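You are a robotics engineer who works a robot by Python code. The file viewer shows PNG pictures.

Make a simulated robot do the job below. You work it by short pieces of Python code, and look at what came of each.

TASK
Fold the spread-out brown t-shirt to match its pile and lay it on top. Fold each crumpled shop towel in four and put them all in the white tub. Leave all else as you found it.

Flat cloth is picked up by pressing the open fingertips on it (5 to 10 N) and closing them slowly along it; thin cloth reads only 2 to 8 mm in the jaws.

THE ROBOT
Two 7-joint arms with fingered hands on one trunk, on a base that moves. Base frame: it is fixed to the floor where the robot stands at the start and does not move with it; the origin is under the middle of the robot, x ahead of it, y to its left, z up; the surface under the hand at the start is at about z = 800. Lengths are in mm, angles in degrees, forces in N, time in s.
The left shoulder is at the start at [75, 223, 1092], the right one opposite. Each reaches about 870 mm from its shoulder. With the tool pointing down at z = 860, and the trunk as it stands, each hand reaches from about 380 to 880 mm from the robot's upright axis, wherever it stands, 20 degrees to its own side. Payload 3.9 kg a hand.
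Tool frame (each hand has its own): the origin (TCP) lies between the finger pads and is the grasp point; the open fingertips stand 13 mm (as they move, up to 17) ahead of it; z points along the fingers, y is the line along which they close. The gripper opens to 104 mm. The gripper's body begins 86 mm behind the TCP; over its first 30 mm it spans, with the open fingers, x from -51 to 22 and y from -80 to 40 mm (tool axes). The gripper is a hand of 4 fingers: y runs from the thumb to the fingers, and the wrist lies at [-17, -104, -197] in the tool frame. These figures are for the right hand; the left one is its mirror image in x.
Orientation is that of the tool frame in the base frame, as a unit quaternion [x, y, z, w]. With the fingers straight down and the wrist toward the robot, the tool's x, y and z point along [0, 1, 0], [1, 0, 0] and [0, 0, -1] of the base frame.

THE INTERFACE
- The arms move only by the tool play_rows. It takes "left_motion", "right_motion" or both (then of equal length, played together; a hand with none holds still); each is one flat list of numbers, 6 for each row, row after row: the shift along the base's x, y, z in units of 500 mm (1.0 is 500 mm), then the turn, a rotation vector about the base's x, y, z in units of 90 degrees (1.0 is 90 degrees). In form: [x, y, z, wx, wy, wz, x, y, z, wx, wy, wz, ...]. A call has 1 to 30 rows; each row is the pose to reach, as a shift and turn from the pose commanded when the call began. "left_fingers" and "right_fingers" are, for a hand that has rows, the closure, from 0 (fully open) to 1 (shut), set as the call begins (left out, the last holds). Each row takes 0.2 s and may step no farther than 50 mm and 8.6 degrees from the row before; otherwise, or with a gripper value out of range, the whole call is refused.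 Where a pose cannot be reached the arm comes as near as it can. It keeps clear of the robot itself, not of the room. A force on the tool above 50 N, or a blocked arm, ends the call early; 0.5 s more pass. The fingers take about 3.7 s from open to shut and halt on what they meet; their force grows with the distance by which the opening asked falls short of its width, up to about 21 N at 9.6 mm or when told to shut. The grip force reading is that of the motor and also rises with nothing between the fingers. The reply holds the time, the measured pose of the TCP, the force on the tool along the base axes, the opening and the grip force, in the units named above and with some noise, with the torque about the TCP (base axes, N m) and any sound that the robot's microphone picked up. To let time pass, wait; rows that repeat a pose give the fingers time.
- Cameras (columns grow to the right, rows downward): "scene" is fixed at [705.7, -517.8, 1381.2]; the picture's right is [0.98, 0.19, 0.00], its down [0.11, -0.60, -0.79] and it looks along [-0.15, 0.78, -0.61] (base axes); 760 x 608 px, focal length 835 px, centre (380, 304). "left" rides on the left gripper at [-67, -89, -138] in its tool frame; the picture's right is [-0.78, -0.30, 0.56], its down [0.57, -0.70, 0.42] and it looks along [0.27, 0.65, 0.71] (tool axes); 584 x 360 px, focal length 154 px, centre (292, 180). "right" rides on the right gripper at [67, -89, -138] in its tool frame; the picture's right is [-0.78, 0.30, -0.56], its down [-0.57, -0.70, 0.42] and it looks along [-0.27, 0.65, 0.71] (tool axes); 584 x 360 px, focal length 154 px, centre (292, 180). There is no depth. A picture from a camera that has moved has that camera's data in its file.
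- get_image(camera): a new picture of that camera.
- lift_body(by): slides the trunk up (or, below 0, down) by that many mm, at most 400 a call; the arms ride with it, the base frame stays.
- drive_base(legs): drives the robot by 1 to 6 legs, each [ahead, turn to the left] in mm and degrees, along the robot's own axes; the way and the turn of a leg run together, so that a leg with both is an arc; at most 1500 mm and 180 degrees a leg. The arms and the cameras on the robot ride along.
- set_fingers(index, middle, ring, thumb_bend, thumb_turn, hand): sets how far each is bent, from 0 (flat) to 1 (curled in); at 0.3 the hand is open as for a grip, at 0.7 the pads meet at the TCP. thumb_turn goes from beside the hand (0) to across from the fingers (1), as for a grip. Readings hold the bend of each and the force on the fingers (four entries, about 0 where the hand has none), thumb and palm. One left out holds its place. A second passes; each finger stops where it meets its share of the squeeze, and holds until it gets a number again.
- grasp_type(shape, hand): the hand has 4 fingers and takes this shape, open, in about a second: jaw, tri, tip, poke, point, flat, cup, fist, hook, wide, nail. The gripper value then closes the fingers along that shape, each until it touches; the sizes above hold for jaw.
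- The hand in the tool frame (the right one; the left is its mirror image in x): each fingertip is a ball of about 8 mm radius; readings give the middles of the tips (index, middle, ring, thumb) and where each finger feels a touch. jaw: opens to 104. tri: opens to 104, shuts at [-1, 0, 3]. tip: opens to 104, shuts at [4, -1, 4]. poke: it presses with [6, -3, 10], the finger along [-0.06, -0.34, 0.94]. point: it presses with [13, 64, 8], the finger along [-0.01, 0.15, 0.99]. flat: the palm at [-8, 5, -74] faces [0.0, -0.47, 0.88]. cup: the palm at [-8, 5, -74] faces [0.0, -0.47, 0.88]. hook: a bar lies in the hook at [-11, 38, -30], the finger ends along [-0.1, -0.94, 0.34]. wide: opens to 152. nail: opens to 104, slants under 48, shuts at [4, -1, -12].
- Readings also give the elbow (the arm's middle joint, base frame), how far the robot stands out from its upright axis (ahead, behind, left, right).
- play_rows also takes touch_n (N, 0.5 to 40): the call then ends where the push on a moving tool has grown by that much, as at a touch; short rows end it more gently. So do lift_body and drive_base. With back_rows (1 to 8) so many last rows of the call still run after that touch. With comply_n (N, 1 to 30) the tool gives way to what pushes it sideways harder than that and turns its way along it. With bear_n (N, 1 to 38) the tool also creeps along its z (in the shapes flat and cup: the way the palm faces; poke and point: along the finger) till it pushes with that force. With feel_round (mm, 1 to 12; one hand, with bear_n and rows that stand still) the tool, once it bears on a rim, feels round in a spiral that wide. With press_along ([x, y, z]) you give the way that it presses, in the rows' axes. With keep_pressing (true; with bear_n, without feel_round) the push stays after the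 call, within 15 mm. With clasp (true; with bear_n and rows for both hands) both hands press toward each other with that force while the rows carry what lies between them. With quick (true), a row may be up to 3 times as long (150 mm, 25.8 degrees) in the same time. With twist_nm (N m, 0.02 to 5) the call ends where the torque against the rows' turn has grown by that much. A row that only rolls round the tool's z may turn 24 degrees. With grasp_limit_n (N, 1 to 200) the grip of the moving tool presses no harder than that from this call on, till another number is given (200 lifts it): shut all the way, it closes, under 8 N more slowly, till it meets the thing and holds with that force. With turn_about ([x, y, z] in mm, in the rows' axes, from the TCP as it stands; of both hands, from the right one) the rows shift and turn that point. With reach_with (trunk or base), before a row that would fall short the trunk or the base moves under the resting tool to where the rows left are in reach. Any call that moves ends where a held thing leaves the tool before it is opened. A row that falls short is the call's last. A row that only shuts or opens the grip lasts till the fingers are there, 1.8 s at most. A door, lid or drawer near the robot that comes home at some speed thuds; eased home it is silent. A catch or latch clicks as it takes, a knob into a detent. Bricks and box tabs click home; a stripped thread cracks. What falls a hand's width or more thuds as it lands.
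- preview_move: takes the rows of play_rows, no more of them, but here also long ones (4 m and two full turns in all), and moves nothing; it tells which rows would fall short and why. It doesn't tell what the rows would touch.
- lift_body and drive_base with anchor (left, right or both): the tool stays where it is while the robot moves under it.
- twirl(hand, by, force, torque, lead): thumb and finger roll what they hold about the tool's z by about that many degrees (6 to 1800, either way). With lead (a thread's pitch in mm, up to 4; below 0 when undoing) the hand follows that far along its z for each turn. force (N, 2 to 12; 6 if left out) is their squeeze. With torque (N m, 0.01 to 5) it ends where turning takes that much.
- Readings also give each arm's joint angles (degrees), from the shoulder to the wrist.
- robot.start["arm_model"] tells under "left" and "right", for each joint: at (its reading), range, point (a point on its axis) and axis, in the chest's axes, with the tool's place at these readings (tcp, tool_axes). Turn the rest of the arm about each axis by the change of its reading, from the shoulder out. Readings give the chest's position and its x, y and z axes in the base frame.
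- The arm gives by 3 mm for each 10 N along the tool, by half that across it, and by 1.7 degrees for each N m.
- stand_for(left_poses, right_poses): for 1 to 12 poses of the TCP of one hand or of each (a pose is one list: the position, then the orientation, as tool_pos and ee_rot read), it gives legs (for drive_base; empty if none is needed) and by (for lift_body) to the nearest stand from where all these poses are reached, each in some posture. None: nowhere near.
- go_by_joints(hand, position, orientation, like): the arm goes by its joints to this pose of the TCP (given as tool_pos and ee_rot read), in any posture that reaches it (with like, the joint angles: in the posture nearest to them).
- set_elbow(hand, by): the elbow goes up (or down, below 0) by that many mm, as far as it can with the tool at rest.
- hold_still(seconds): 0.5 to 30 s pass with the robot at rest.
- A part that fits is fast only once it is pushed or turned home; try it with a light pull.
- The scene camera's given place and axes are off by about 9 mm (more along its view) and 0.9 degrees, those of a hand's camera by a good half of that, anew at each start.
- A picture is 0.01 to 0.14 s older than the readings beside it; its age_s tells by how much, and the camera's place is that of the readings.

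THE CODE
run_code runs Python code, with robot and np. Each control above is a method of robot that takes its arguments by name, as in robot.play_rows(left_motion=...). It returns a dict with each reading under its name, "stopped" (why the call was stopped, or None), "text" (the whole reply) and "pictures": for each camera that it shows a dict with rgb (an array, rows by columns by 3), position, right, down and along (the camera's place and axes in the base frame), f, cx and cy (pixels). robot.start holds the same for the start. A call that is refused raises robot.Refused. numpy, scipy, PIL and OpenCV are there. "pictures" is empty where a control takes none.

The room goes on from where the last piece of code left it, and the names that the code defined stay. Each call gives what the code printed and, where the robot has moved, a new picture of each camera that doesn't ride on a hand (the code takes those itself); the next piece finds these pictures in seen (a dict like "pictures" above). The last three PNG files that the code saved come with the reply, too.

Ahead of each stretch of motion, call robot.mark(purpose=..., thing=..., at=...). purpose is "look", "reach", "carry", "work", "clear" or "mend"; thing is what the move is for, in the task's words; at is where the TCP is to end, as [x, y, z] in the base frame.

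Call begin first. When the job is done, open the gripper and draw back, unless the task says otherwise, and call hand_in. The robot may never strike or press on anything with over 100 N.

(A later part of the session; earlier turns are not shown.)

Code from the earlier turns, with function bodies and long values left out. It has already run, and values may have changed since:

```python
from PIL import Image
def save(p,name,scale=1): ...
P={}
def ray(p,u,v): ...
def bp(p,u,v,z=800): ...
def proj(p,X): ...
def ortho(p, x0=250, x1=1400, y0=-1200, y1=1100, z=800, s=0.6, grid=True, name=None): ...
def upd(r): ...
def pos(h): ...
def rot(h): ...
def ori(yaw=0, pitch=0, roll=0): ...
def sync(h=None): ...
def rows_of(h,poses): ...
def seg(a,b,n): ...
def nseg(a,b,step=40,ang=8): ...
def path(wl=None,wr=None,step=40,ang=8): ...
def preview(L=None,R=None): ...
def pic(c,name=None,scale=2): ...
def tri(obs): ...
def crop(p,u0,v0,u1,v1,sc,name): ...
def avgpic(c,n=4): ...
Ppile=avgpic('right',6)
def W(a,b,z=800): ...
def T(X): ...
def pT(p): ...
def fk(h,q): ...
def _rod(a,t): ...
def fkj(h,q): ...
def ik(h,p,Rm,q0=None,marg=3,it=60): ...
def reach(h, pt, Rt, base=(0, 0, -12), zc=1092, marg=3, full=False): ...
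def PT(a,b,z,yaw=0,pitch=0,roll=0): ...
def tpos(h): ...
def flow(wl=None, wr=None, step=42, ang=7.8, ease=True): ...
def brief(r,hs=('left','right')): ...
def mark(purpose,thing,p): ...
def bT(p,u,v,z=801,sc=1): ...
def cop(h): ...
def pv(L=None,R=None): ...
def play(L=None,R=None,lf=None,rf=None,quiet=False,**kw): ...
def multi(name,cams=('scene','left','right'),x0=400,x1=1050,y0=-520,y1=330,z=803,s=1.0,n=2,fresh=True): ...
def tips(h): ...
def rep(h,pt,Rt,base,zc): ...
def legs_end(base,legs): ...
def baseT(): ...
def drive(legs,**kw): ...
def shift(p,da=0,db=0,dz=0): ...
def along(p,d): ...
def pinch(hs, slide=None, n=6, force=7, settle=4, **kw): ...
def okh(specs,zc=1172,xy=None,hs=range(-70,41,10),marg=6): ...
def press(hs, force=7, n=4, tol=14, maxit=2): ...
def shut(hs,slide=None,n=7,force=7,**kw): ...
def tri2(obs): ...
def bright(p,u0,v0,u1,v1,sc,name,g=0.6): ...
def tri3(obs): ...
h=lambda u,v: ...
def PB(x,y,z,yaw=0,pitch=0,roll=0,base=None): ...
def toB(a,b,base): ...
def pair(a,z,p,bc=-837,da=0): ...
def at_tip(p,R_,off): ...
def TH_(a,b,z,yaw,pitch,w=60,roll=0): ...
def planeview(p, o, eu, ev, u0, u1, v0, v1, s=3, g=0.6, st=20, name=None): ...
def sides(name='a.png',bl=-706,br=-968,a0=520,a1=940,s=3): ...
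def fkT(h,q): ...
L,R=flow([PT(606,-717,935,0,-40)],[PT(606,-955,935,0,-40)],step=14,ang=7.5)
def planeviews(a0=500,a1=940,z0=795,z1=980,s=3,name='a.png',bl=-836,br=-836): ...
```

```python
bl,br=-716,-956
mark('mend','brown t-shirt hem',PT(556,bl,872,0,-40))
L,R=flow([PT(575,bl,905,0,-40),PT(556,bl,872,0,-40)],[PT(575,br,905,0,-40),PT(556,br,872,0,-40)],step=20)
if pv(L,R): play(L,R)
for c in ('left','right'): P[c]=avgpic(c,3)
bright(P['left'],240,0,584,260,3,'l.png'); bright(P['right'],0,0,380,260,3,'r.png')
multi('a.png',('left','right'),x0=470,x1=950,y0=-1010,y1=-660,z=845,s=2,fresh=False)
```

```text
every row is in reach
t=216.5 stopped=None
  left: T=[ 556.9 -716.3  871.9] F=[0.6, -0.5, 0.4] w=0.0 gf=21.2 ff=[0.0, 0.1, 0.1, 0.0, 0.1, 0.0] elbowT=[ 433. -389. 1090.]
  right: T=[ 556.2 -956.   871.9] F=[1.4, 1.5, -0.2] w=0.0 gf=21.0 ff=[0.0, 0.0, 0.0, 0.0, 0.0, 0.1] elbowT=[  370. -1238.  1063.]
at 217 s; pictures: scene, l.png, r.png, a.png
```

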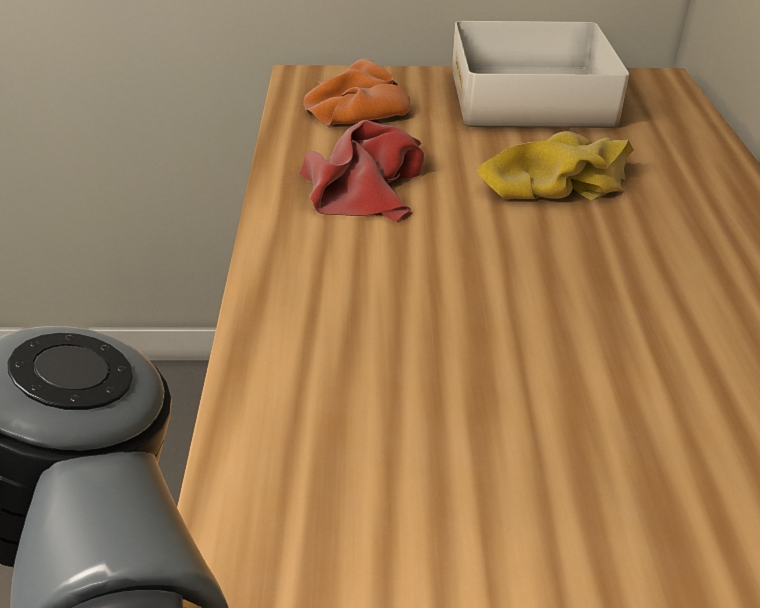

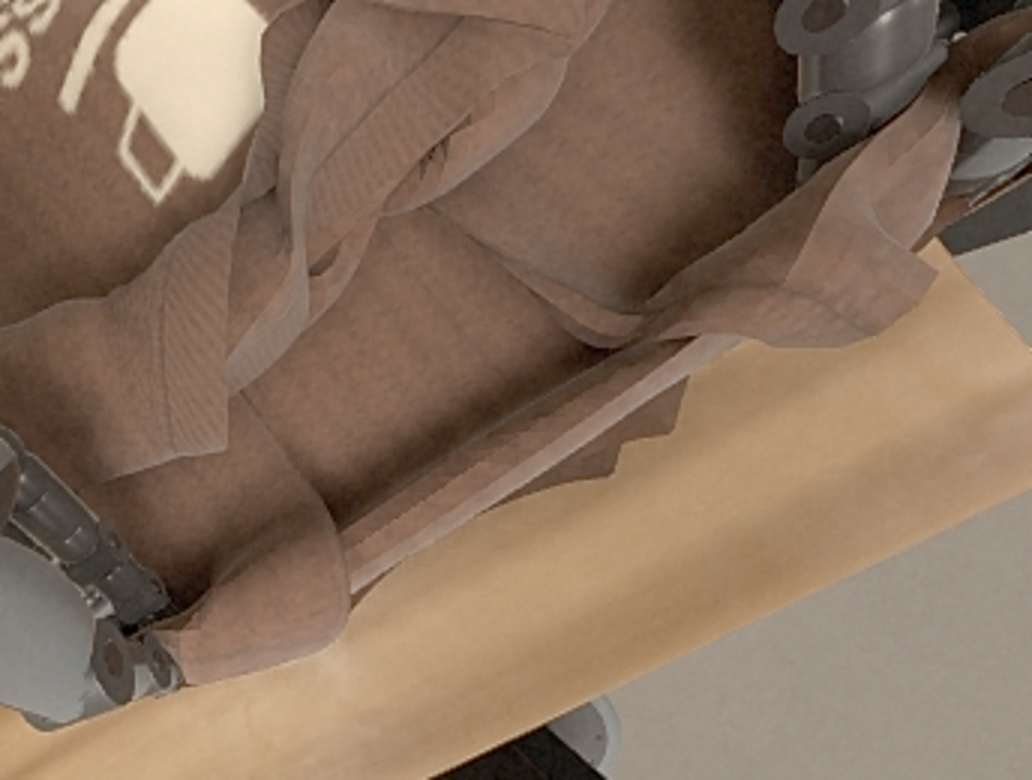

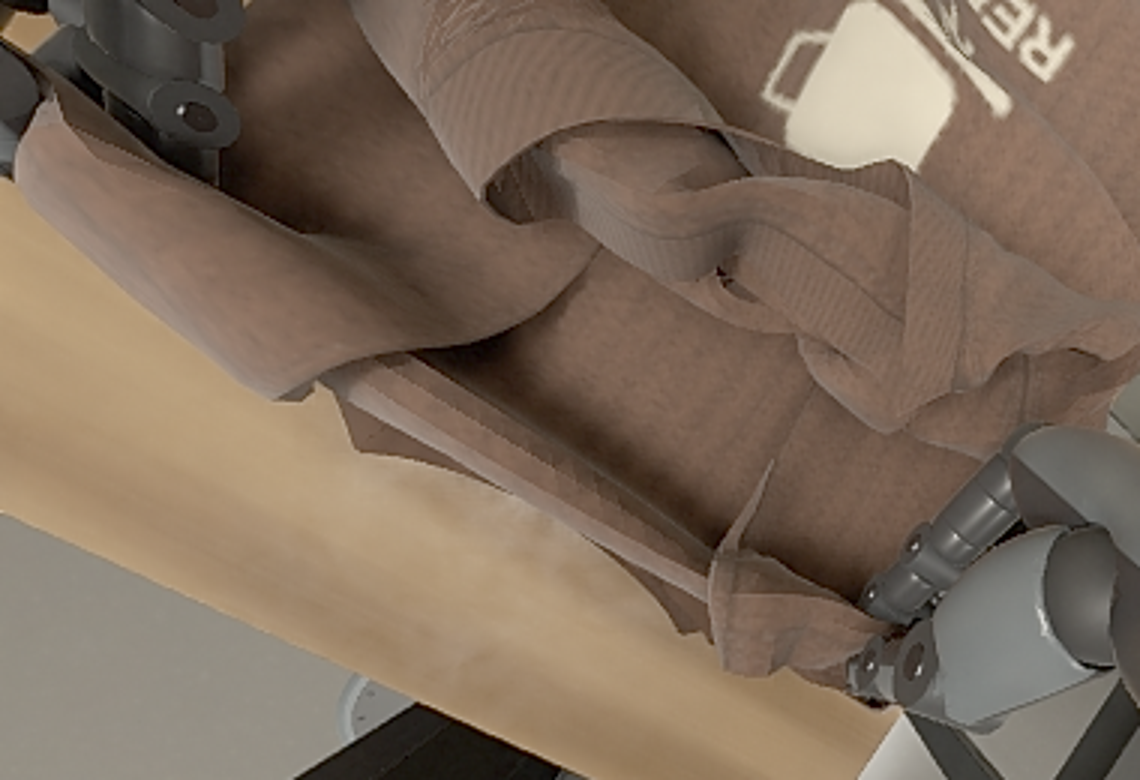

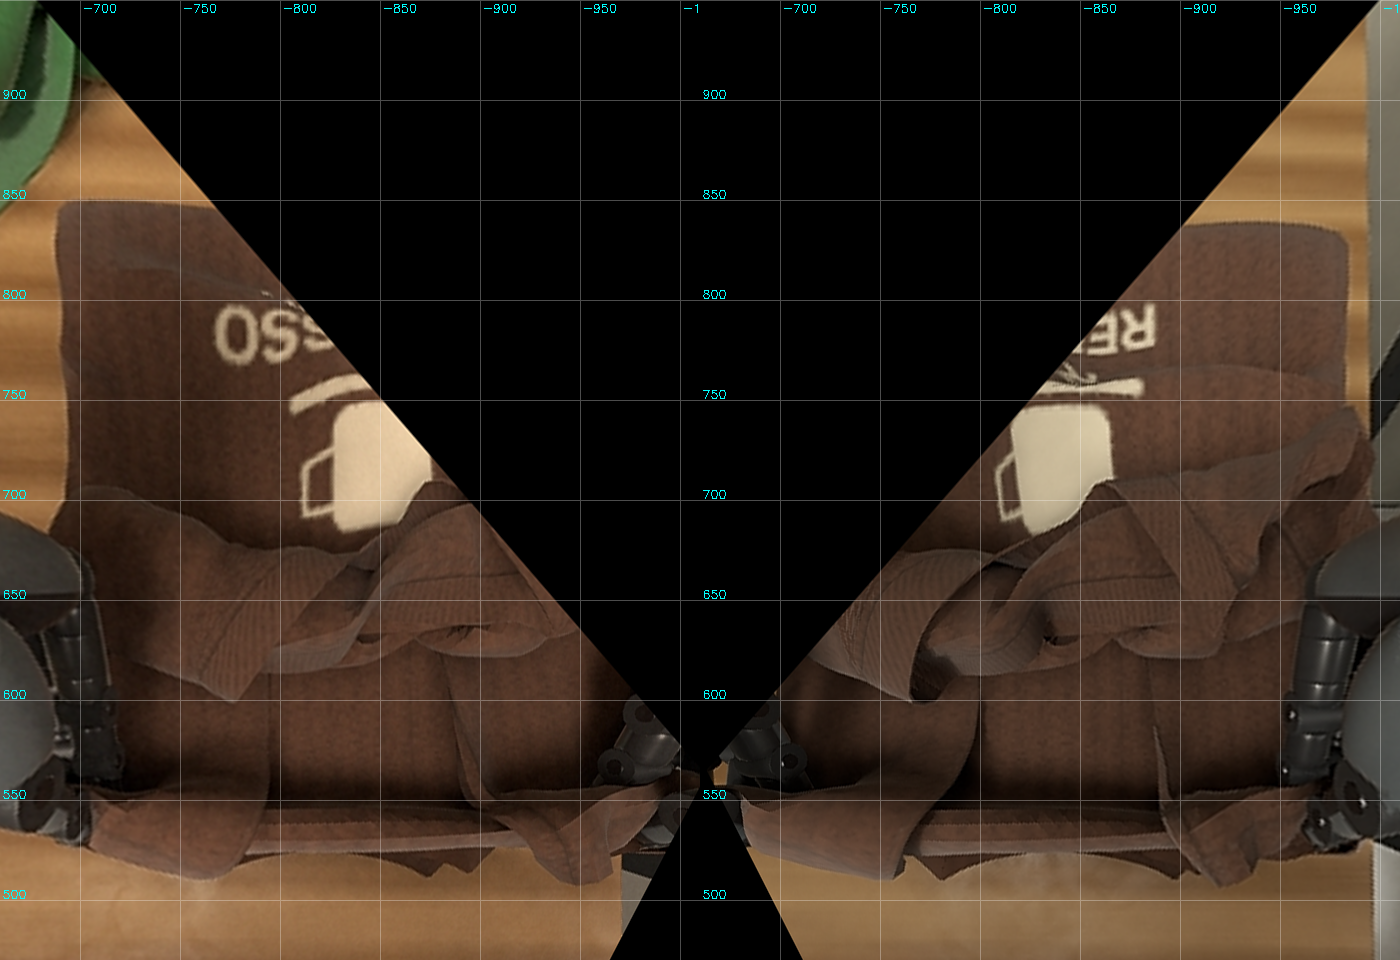

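```python
mark('mend','brown t-shirt hem',PT(568,bl,851,0,-18))
L,R=flow([PT(561,bl,858,0,-39),PT(567,bl,853,0,-30),PT(568,bl,851,0,-18)],[PT(561,br,858,0,-39),PT(567,br,853,0,-30),PT(568,br,851,0,-18)],step=8,ang=6)
if pv(L,R): play(L,R,touch_n=5)
for c in ('left','right'): P[c]=avgpic(c,3)
bright(P['left'],240,0,584,300,3,'l.png'); bright(P['right'],0,0,380,300,3,'r.png')
multi('a.png',('left','right'),x0=470,x1=950,y0=-1010,y1=-660,z=842,s=2,fresh=False)
```

```text
every row is in reach
t=218.4 stopped=stopped in row 5 (left hand): the force on the tool changed by as much as was asked; the commanded pose now lies on the row's line, as far along as the tool got
  left: T=[ 563.8 -716.2  857.7] F=[0.1, -0.7, 0.8] w=0.0 gf=20.7 ff=[0.1, 0.0, 0.0, 0.0, 0.1, 0.0] elbowT=[ 430. -389. 1085.]
  right: T=[ 562.8 -955.8  857.2] F=[0.0, 0.5, 0.9] w=0.0 gf=21.2 ff=[0.1, 0.1, 0.0, 0.0, 0.0, 0.0] elbowT=[  366. -1238.  1059.]
at 219 s; pictures: scene, l.png, r.png, a.png
```

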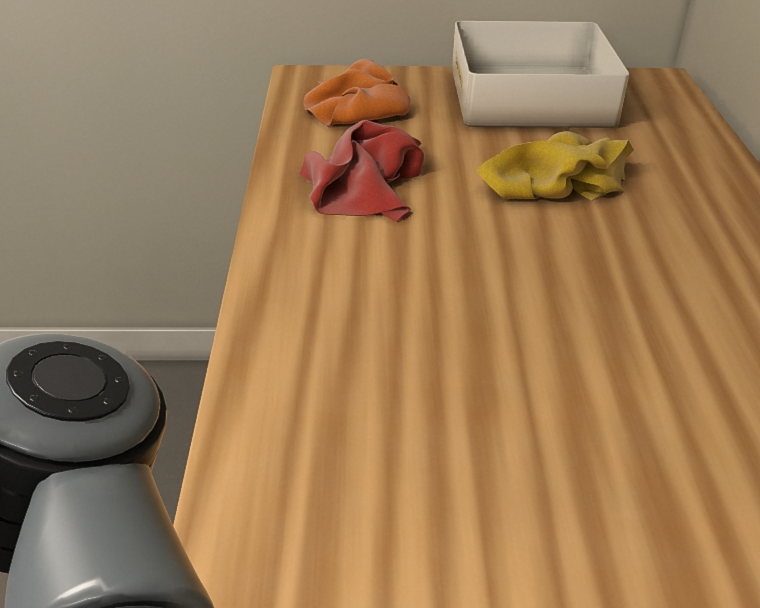

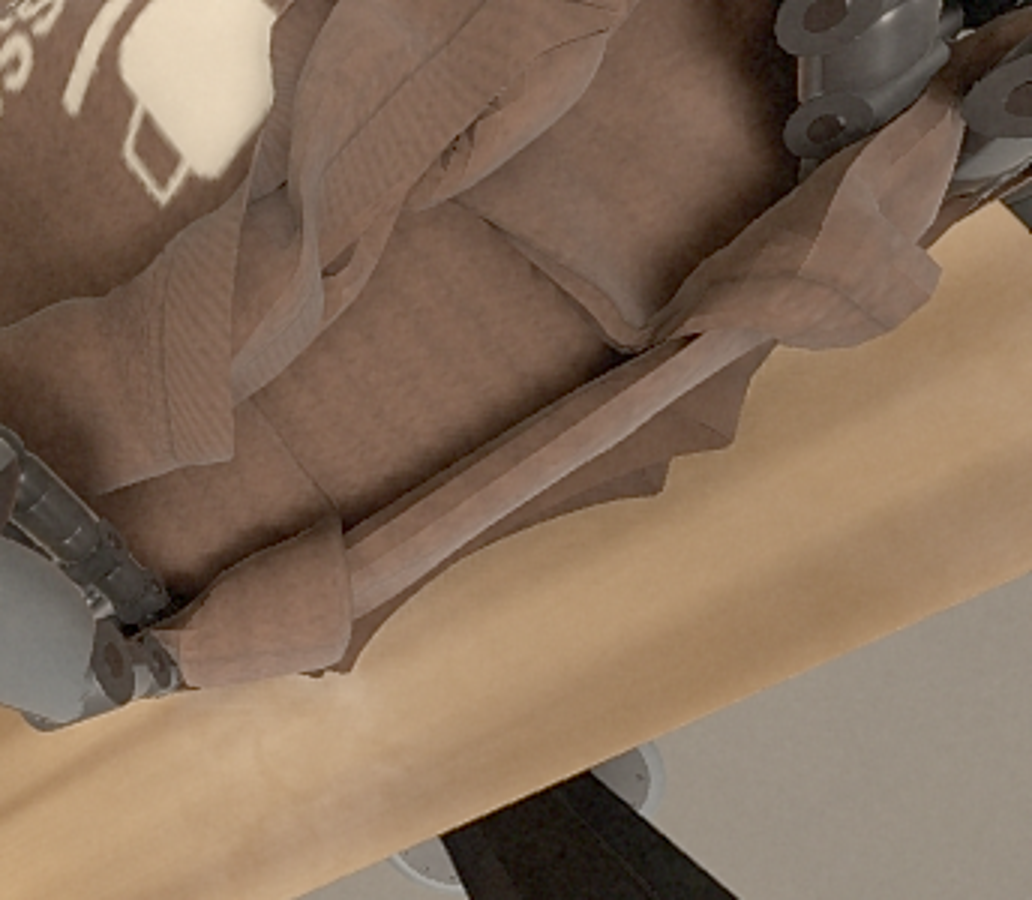

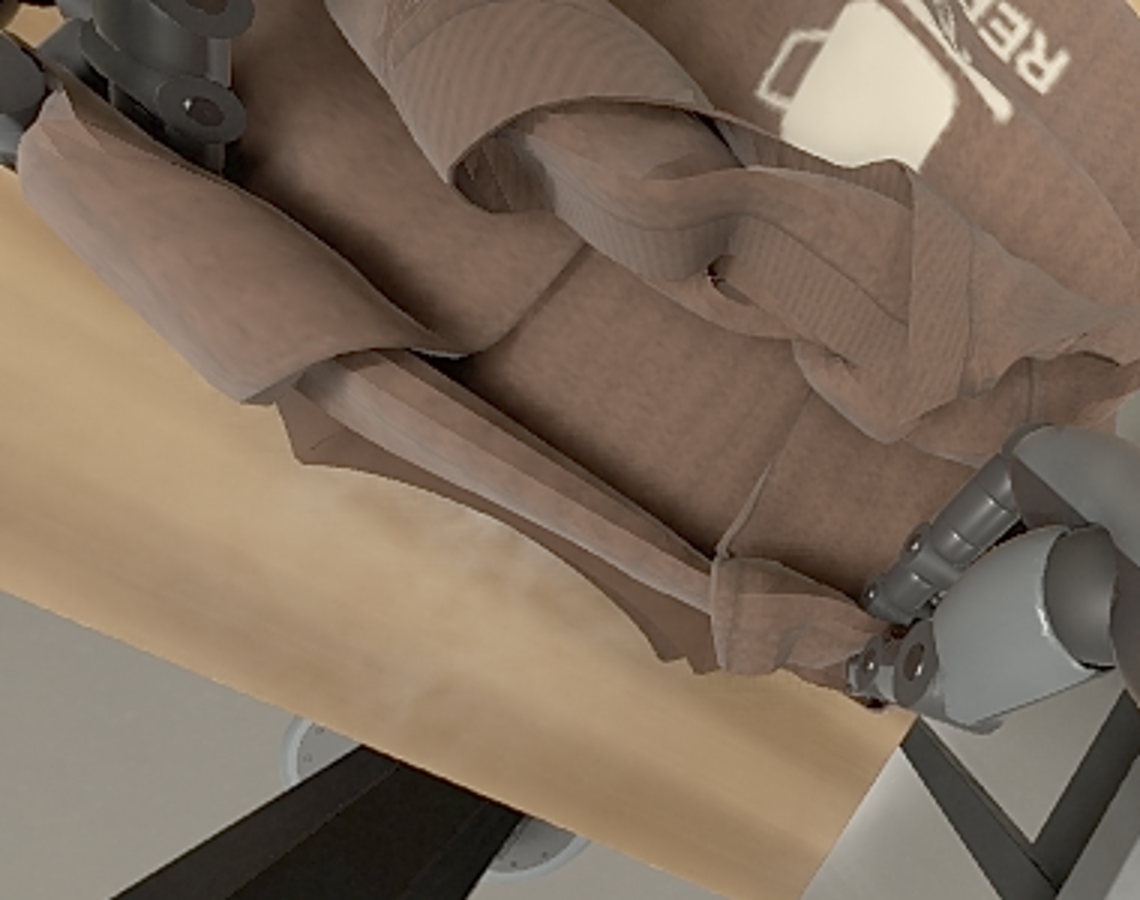

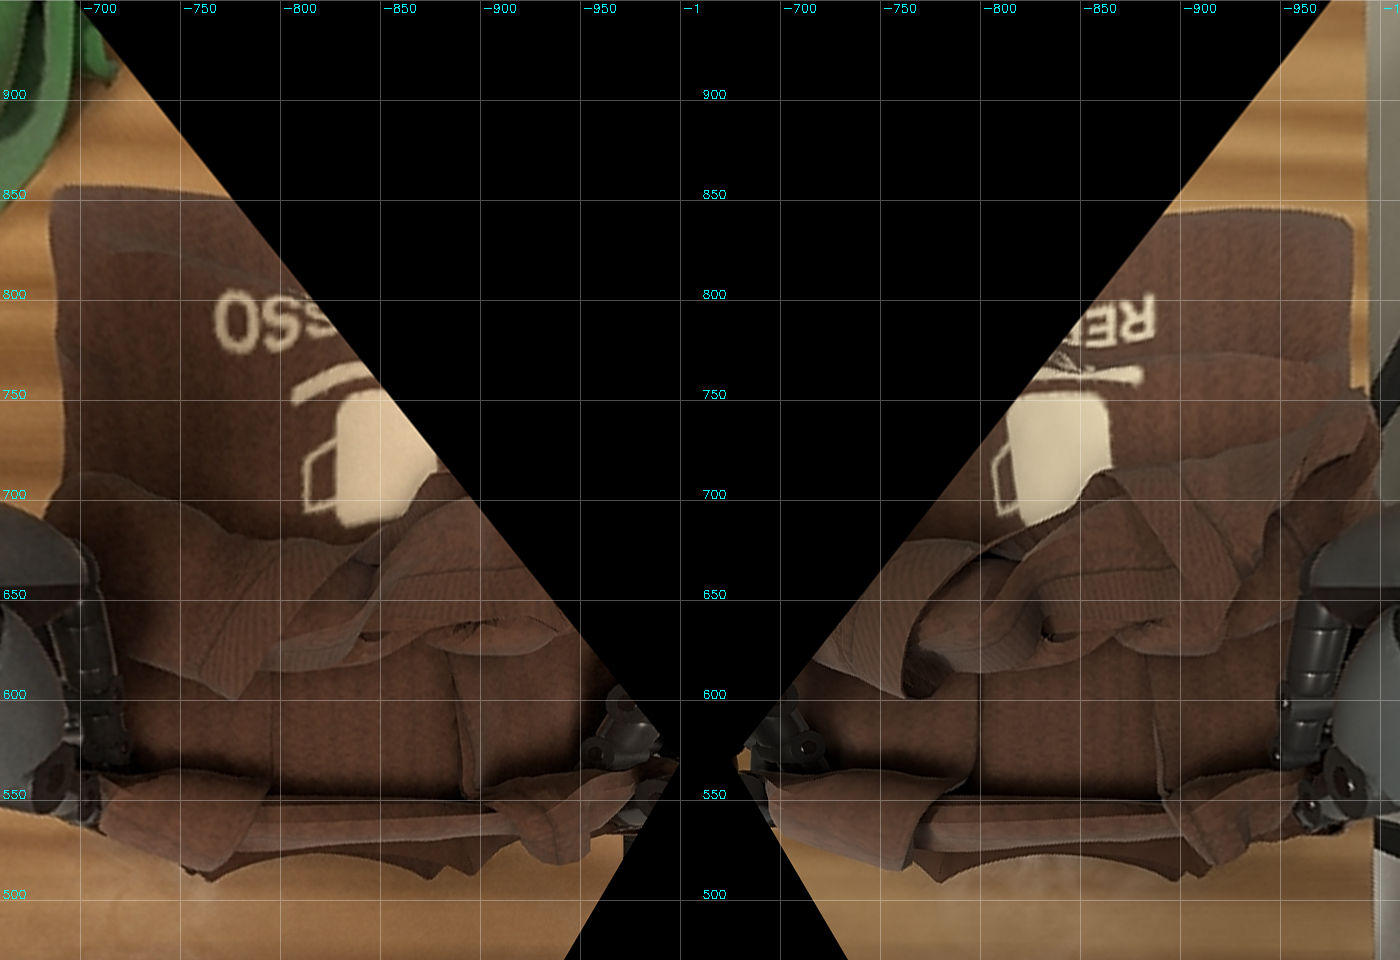

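```python
mark('clear','brown t-shirt hem',PT(555,bl,915,0,0))
L,R=flow([PT(566,bl,856,0,-28),PT(566,bl,851,0,-12)],[PT(565,br,856,0,-28),PT(565,br,851,0,-12)],step=8,ang=7)
if pv(L,R): play(L,R)
L,R=flow([PT(560,bl,852,0,-8)],[PT(559,br,852,0,-8)],step=1.5,ang=7,ease=False)
print(len(L)); play(L,R,lf=0.68,rf=0.68)
L,R=flow([PT(556,bl+4,880,0,-5),PT(556,bl+8,925,0,0)],[PT(555,br-4,880,0,-5),PT(555,br-8,925,0,0)],step=22)
if pv(L,R): play(L,R)
for c in ('left','right'): P[c]=avgpic(c,3)
bright(P['left'],200,0,584,300,3,'l.png'); bright(P['right'],0,0,384,300,3,'r.png')
multi('a.png',('left','right'),x0=470,x1=950,y0=-1010,y1=-660,z=842,s=2,fresh=False)
```

```text
every row is in reach
t=220.0 stopped=None
  left: T=[ 563.2 -717.   855.4] F=[-3.8, -0.8, 9.5] w=0.0 gf=20.5 ff=[0.0, 0.0, 0.0, 0.0, 0.0, 0.1] elbowT=[ 401. -365. 1076.]
  right: T=[ 562.8 -955.6  854.8] F=[-3.9, -0.4, 9.1] w=0.0 gf=21.1 ff=[0.1, 0.1, 0.0, 0.1, 0.1, 0.1] elbowT=[  312. -1266.  1061.]
5
t=221.5 stopped=None
  left: T=[ 560.9 -717.3  854.3] F=[2.4, 0.6, 3.8] w=32.4 gf=8.8 ff=[0.0, 0.1, 0.0, 0.1, 0.1, 0.0] elbowT=[ 392. -361. 1071.]
  right: T=[ 560.6 -955.4  854.8] F=[1.9, 0.4, 4.0] w=32.7 gf=8.2 ff=[0.1, 0.1, 0.0, 0.0, 0.1, 0.0] elbowT=[  298. -1271.  1062.]
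every row is in reach
t=223.0 stopped=stopped in row 3 (left hand): the held thing left the tool; the commanded pose is now the measured one
  left: T=[ 555.6 -714.4  892.3] F=[0.2, 0.4, -0.3] w=31.6 gf=0.1 ff=[0.0, 0.0, 0.0, 0.0, 0.1, 0.0] elbowT=[ 374. -361. 1047.]
  right: T=[ 555.5 -961.   891.8] F=[-0.6, -0.5, -0.1] w=32.2 gf=0.1 ff=[0.0, 0.1, 0.1, 0.0, 0.1, 0.1] elbowT=[  220. -1154.   917.]
at 223 s; pictures: scene, l.png, r.png, a.png
```

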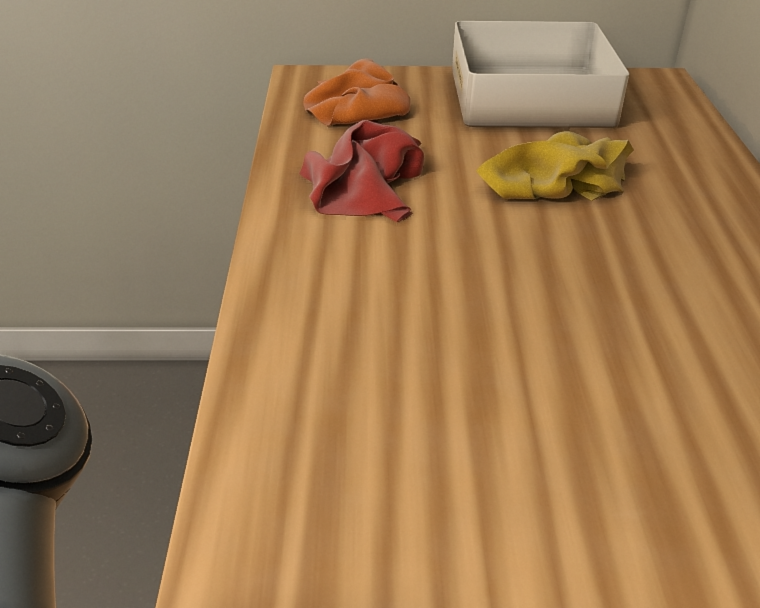

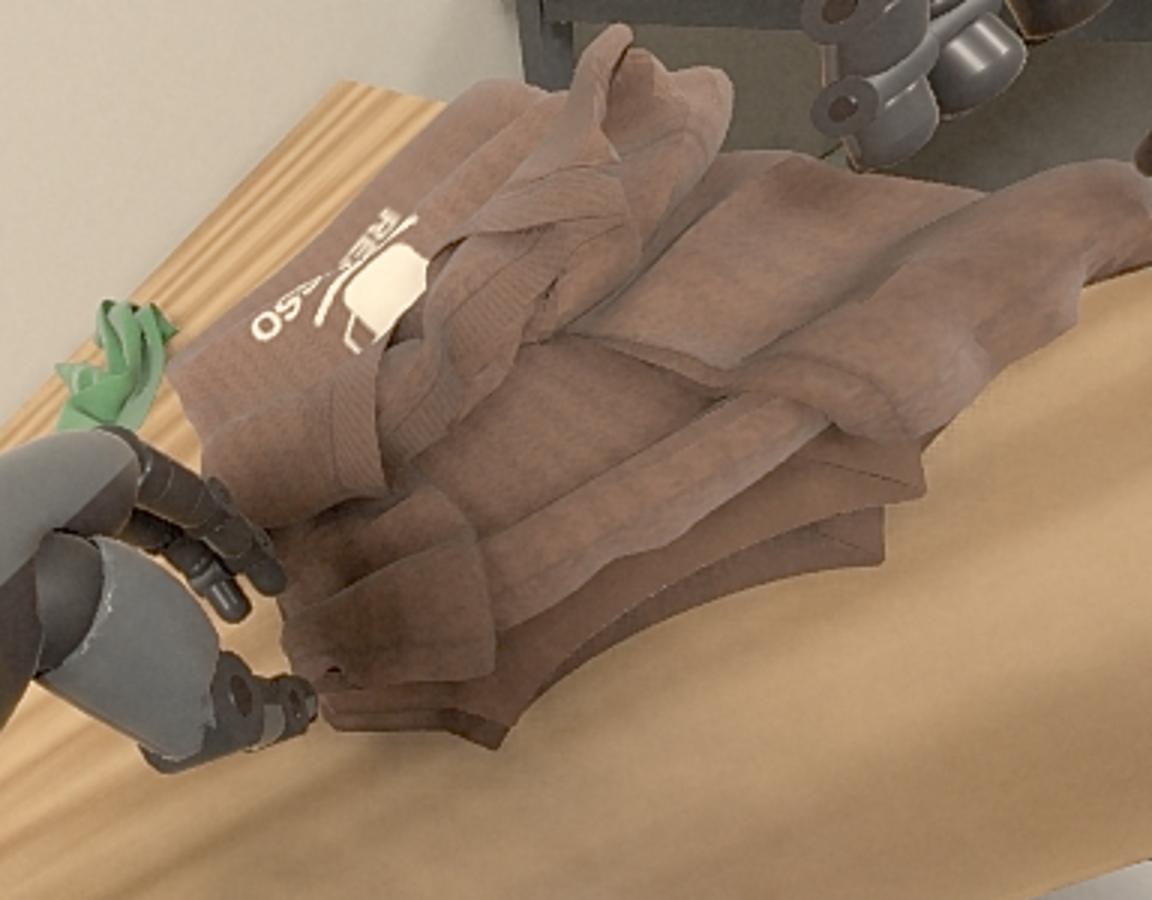

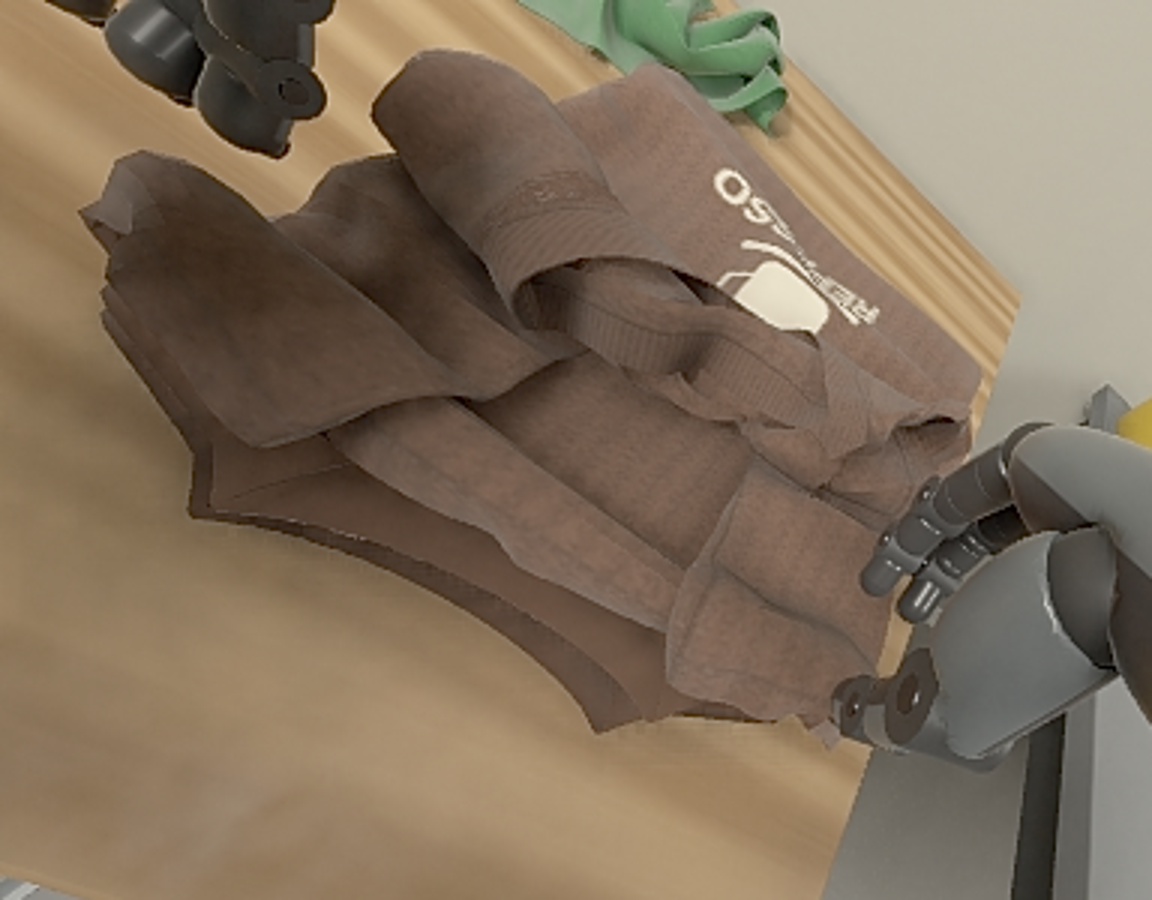

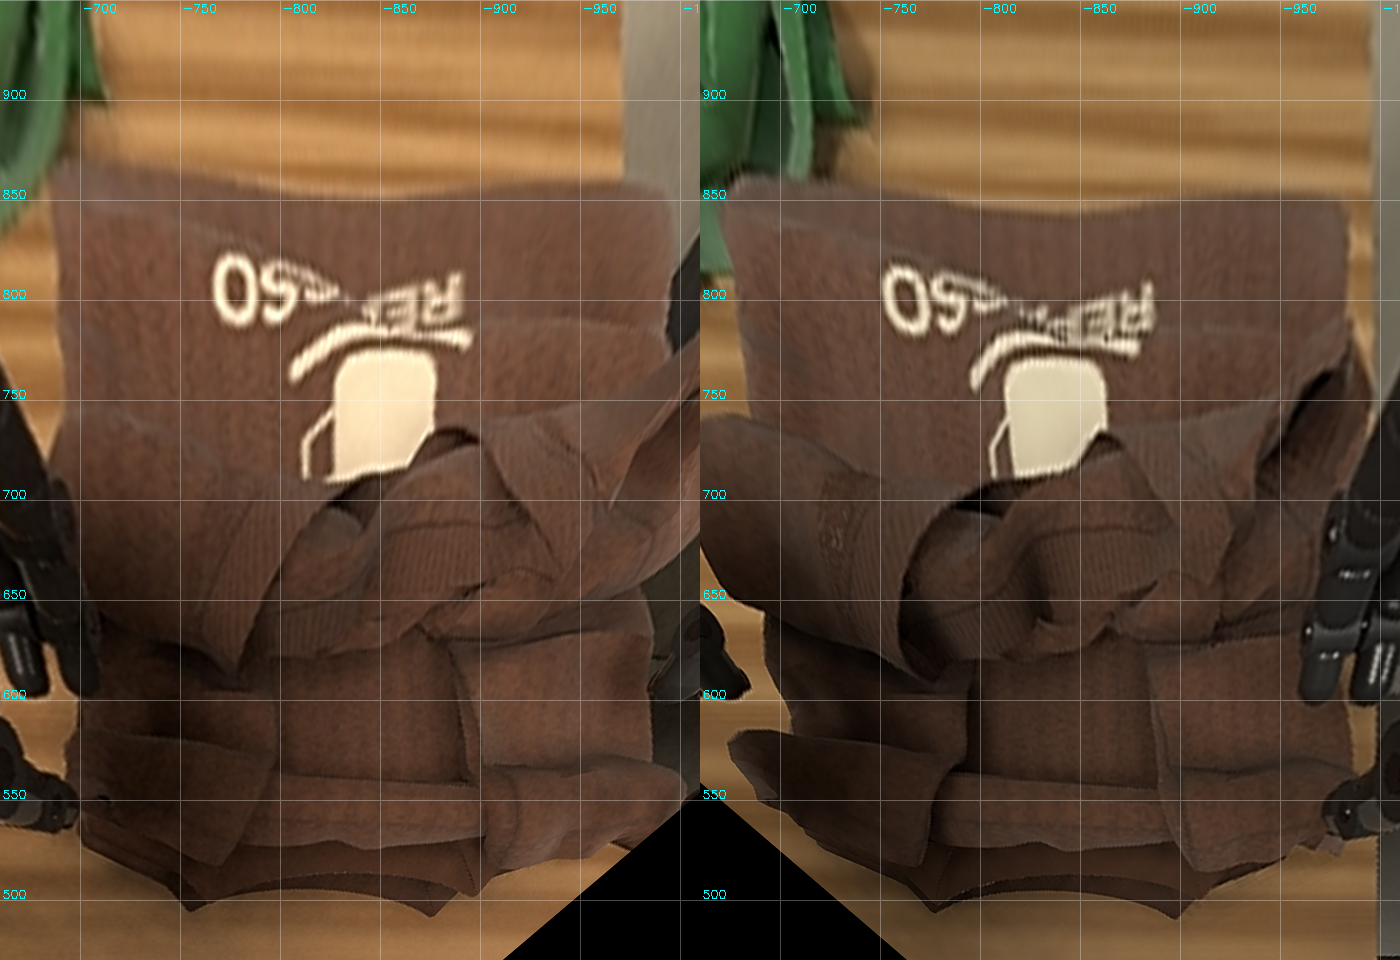

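```python
import os,glob
print(robot.start['pictures'].keys())
print(sorted(glob.glob('*')))
p0=robot.start['pictures']['scene']
ortho(pT(p0),x0=380,x1=1180,y0=-520,y1=420,z=802,s=1.2,name='a.png')
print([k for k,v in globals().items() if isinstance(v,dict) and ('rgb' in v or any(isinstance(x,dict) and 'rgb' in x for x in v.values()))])
```

```text
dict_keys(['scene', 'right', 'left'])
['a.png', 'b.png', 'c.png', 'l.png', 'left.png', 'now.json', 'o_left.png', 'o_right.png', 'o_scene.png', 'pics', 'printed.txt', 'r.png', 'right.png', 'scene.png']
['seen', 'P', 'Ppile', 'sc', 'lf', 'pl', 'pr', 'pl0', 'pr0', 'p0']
at 223 s; pictures: a.png
```

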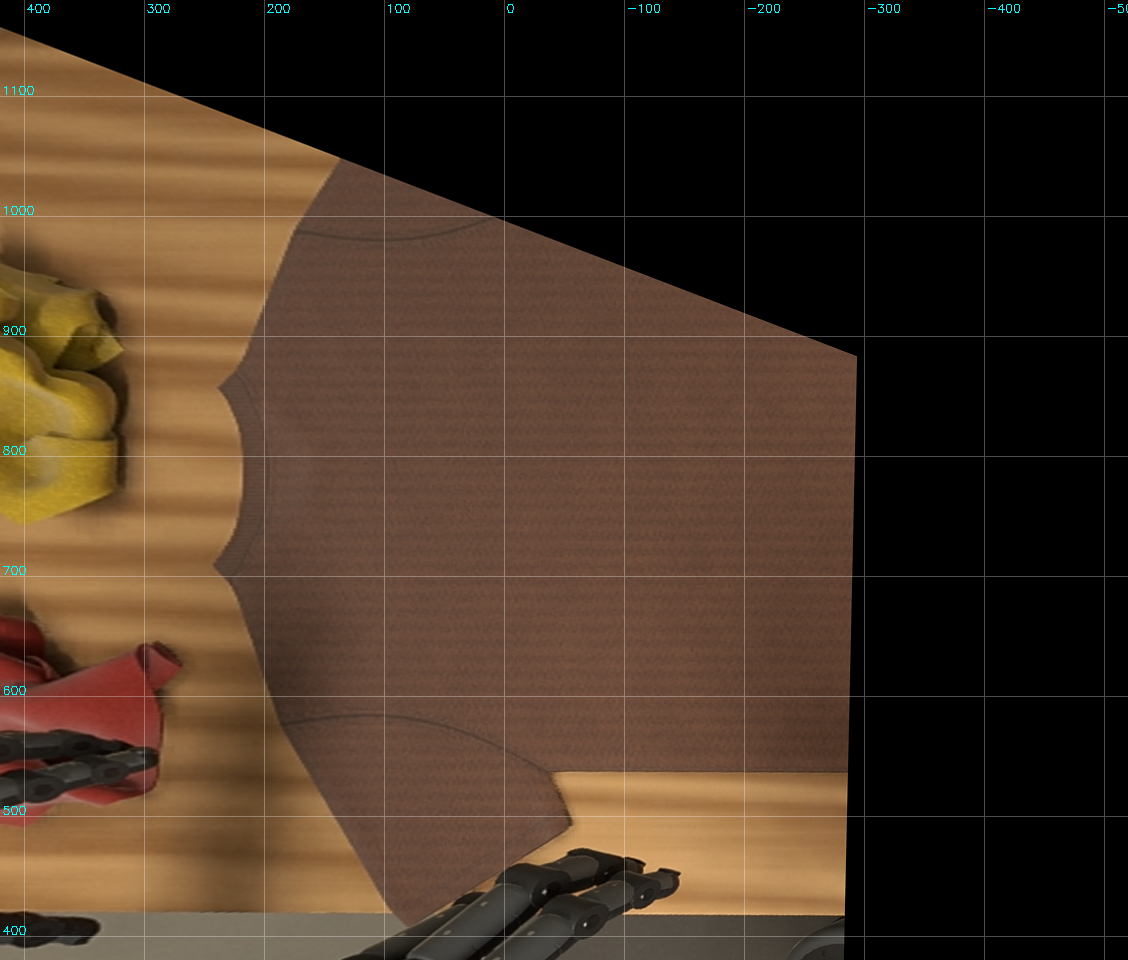

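```python
ims=[ortho(pT(robot.start['pictures'][c]),x0=380,x1=1180,y0=-620,y1=420,z=802,s=0.7) for c in ('left','right')]
Image.fromarray(np.hstack(ims)).save('a.png')
print(type(Ppile), Ppile.keys())
pp=Ppile if 'rgb' in Ppile else Ppile[list(Ppile)[-1]]
ortho(pT(pp),x0=450,x1=950,y0=-1050,y1=-400,z=832,s=1.6,name='b.png')
print(T(pp['position']))
```

```text
<class 'dict'> dict_keys(['position', 'right', 'down', 'along', 'f', 'cx', 'cy', 'age_s', 'rgb'])
[ 471.22682218 -541.91572413 1156.8       ]
at 223 s; pictures: a.png, b.png
```

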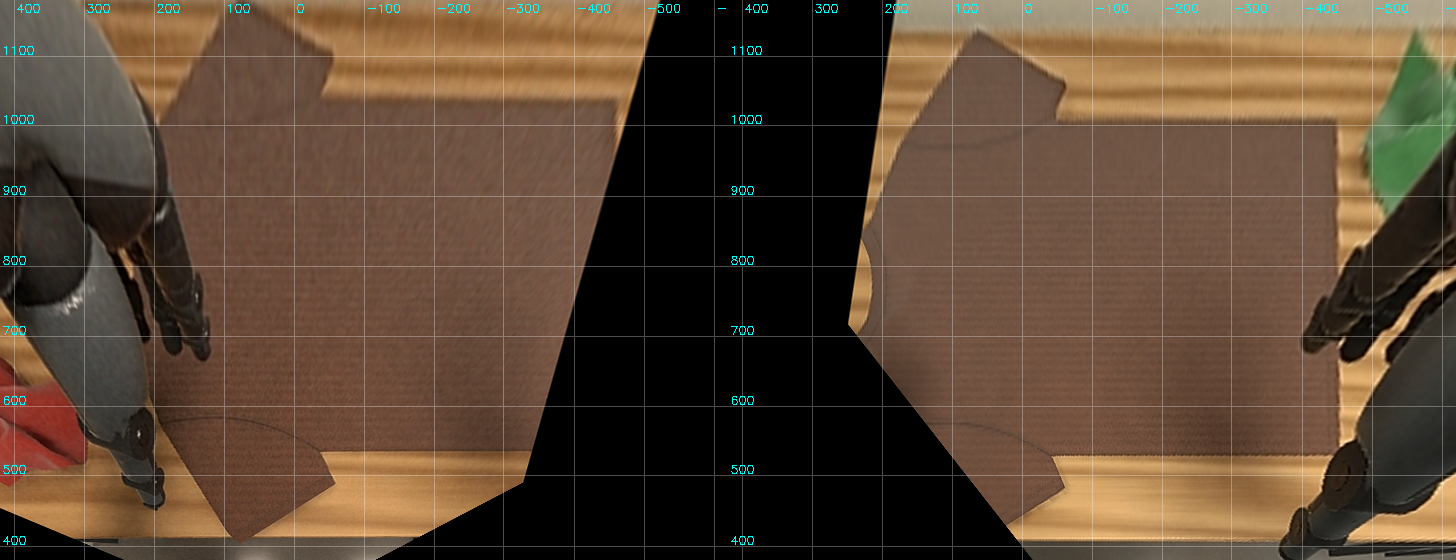

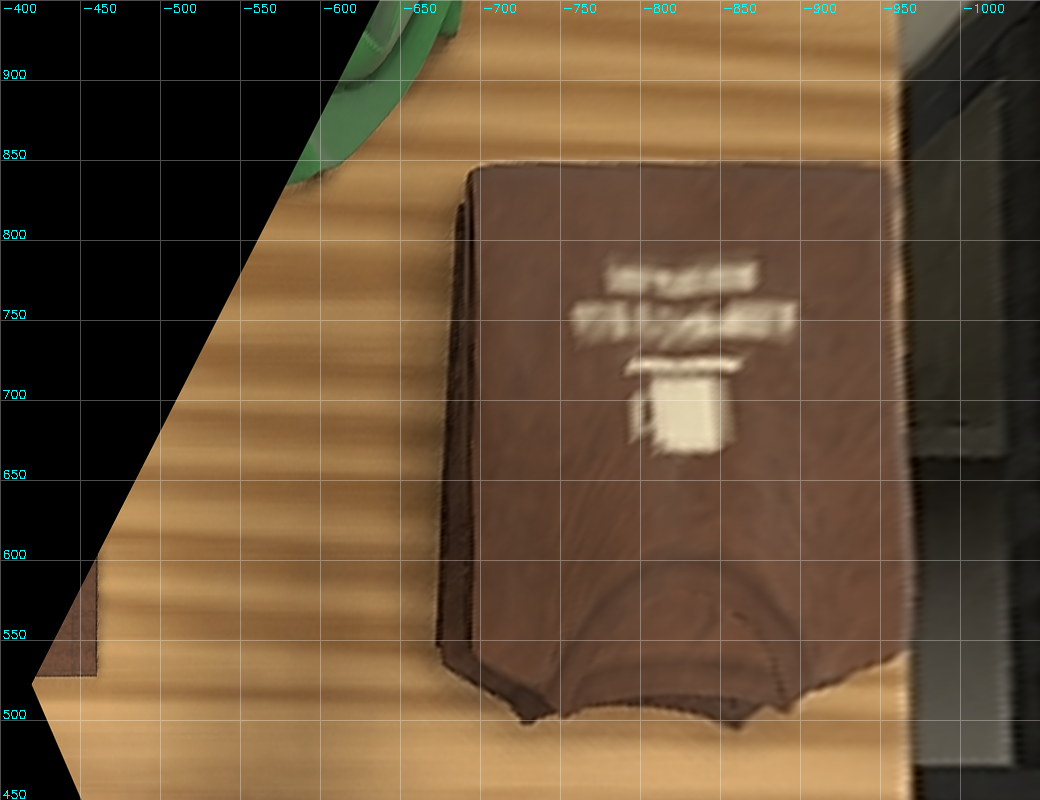

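```python
mark('reach','brown t-shirt shoulders',PT(605,-675,945,0,-12))
L,R=flow([PT(570,-700,925,0,-6),PT(605,-675,945,0,-12)],[PT(570,-975,925,0,-6),PT(605,-1000,945,0,-12)],step=30)
if pv(L,R): play(L,R,lf=0.5,rf=0.5)
for c in ('left','right'): P[c]=avgpic(c,4)
bright(P['left'],270,20,520,240,5,'l.png'); bright(P['right'],70,20,320,240,5,'r.png')
multi('a.png',('left','right'),x0=500,x1=900,y0=-1010,y1=-660,z=865,s=2,fresh=False)
```

```text
every row is in reach
t=224.4 stopped=None
  left: T=[ 604.9 -674.1  945.4] F=[0.0, 0.0, -0.4] w=51.9 gf=0.3 ff=[0.1, 0.0, 0.0, 0.0, 0.0, 0.0] elbowT=[ 383. -362. 1055.]
  right: T=[ 604.2 -999.   945.7] F=[-0.3, -0.2, 0.2] w=49.4 gf=0.1 ff=[0.0, 0.0, 0.0, 0.0, 0.0, 0.0] elbowT=[  310. -1132.   925.]
at 224 s; pictures: scene, l.png, r.png, a.png
```

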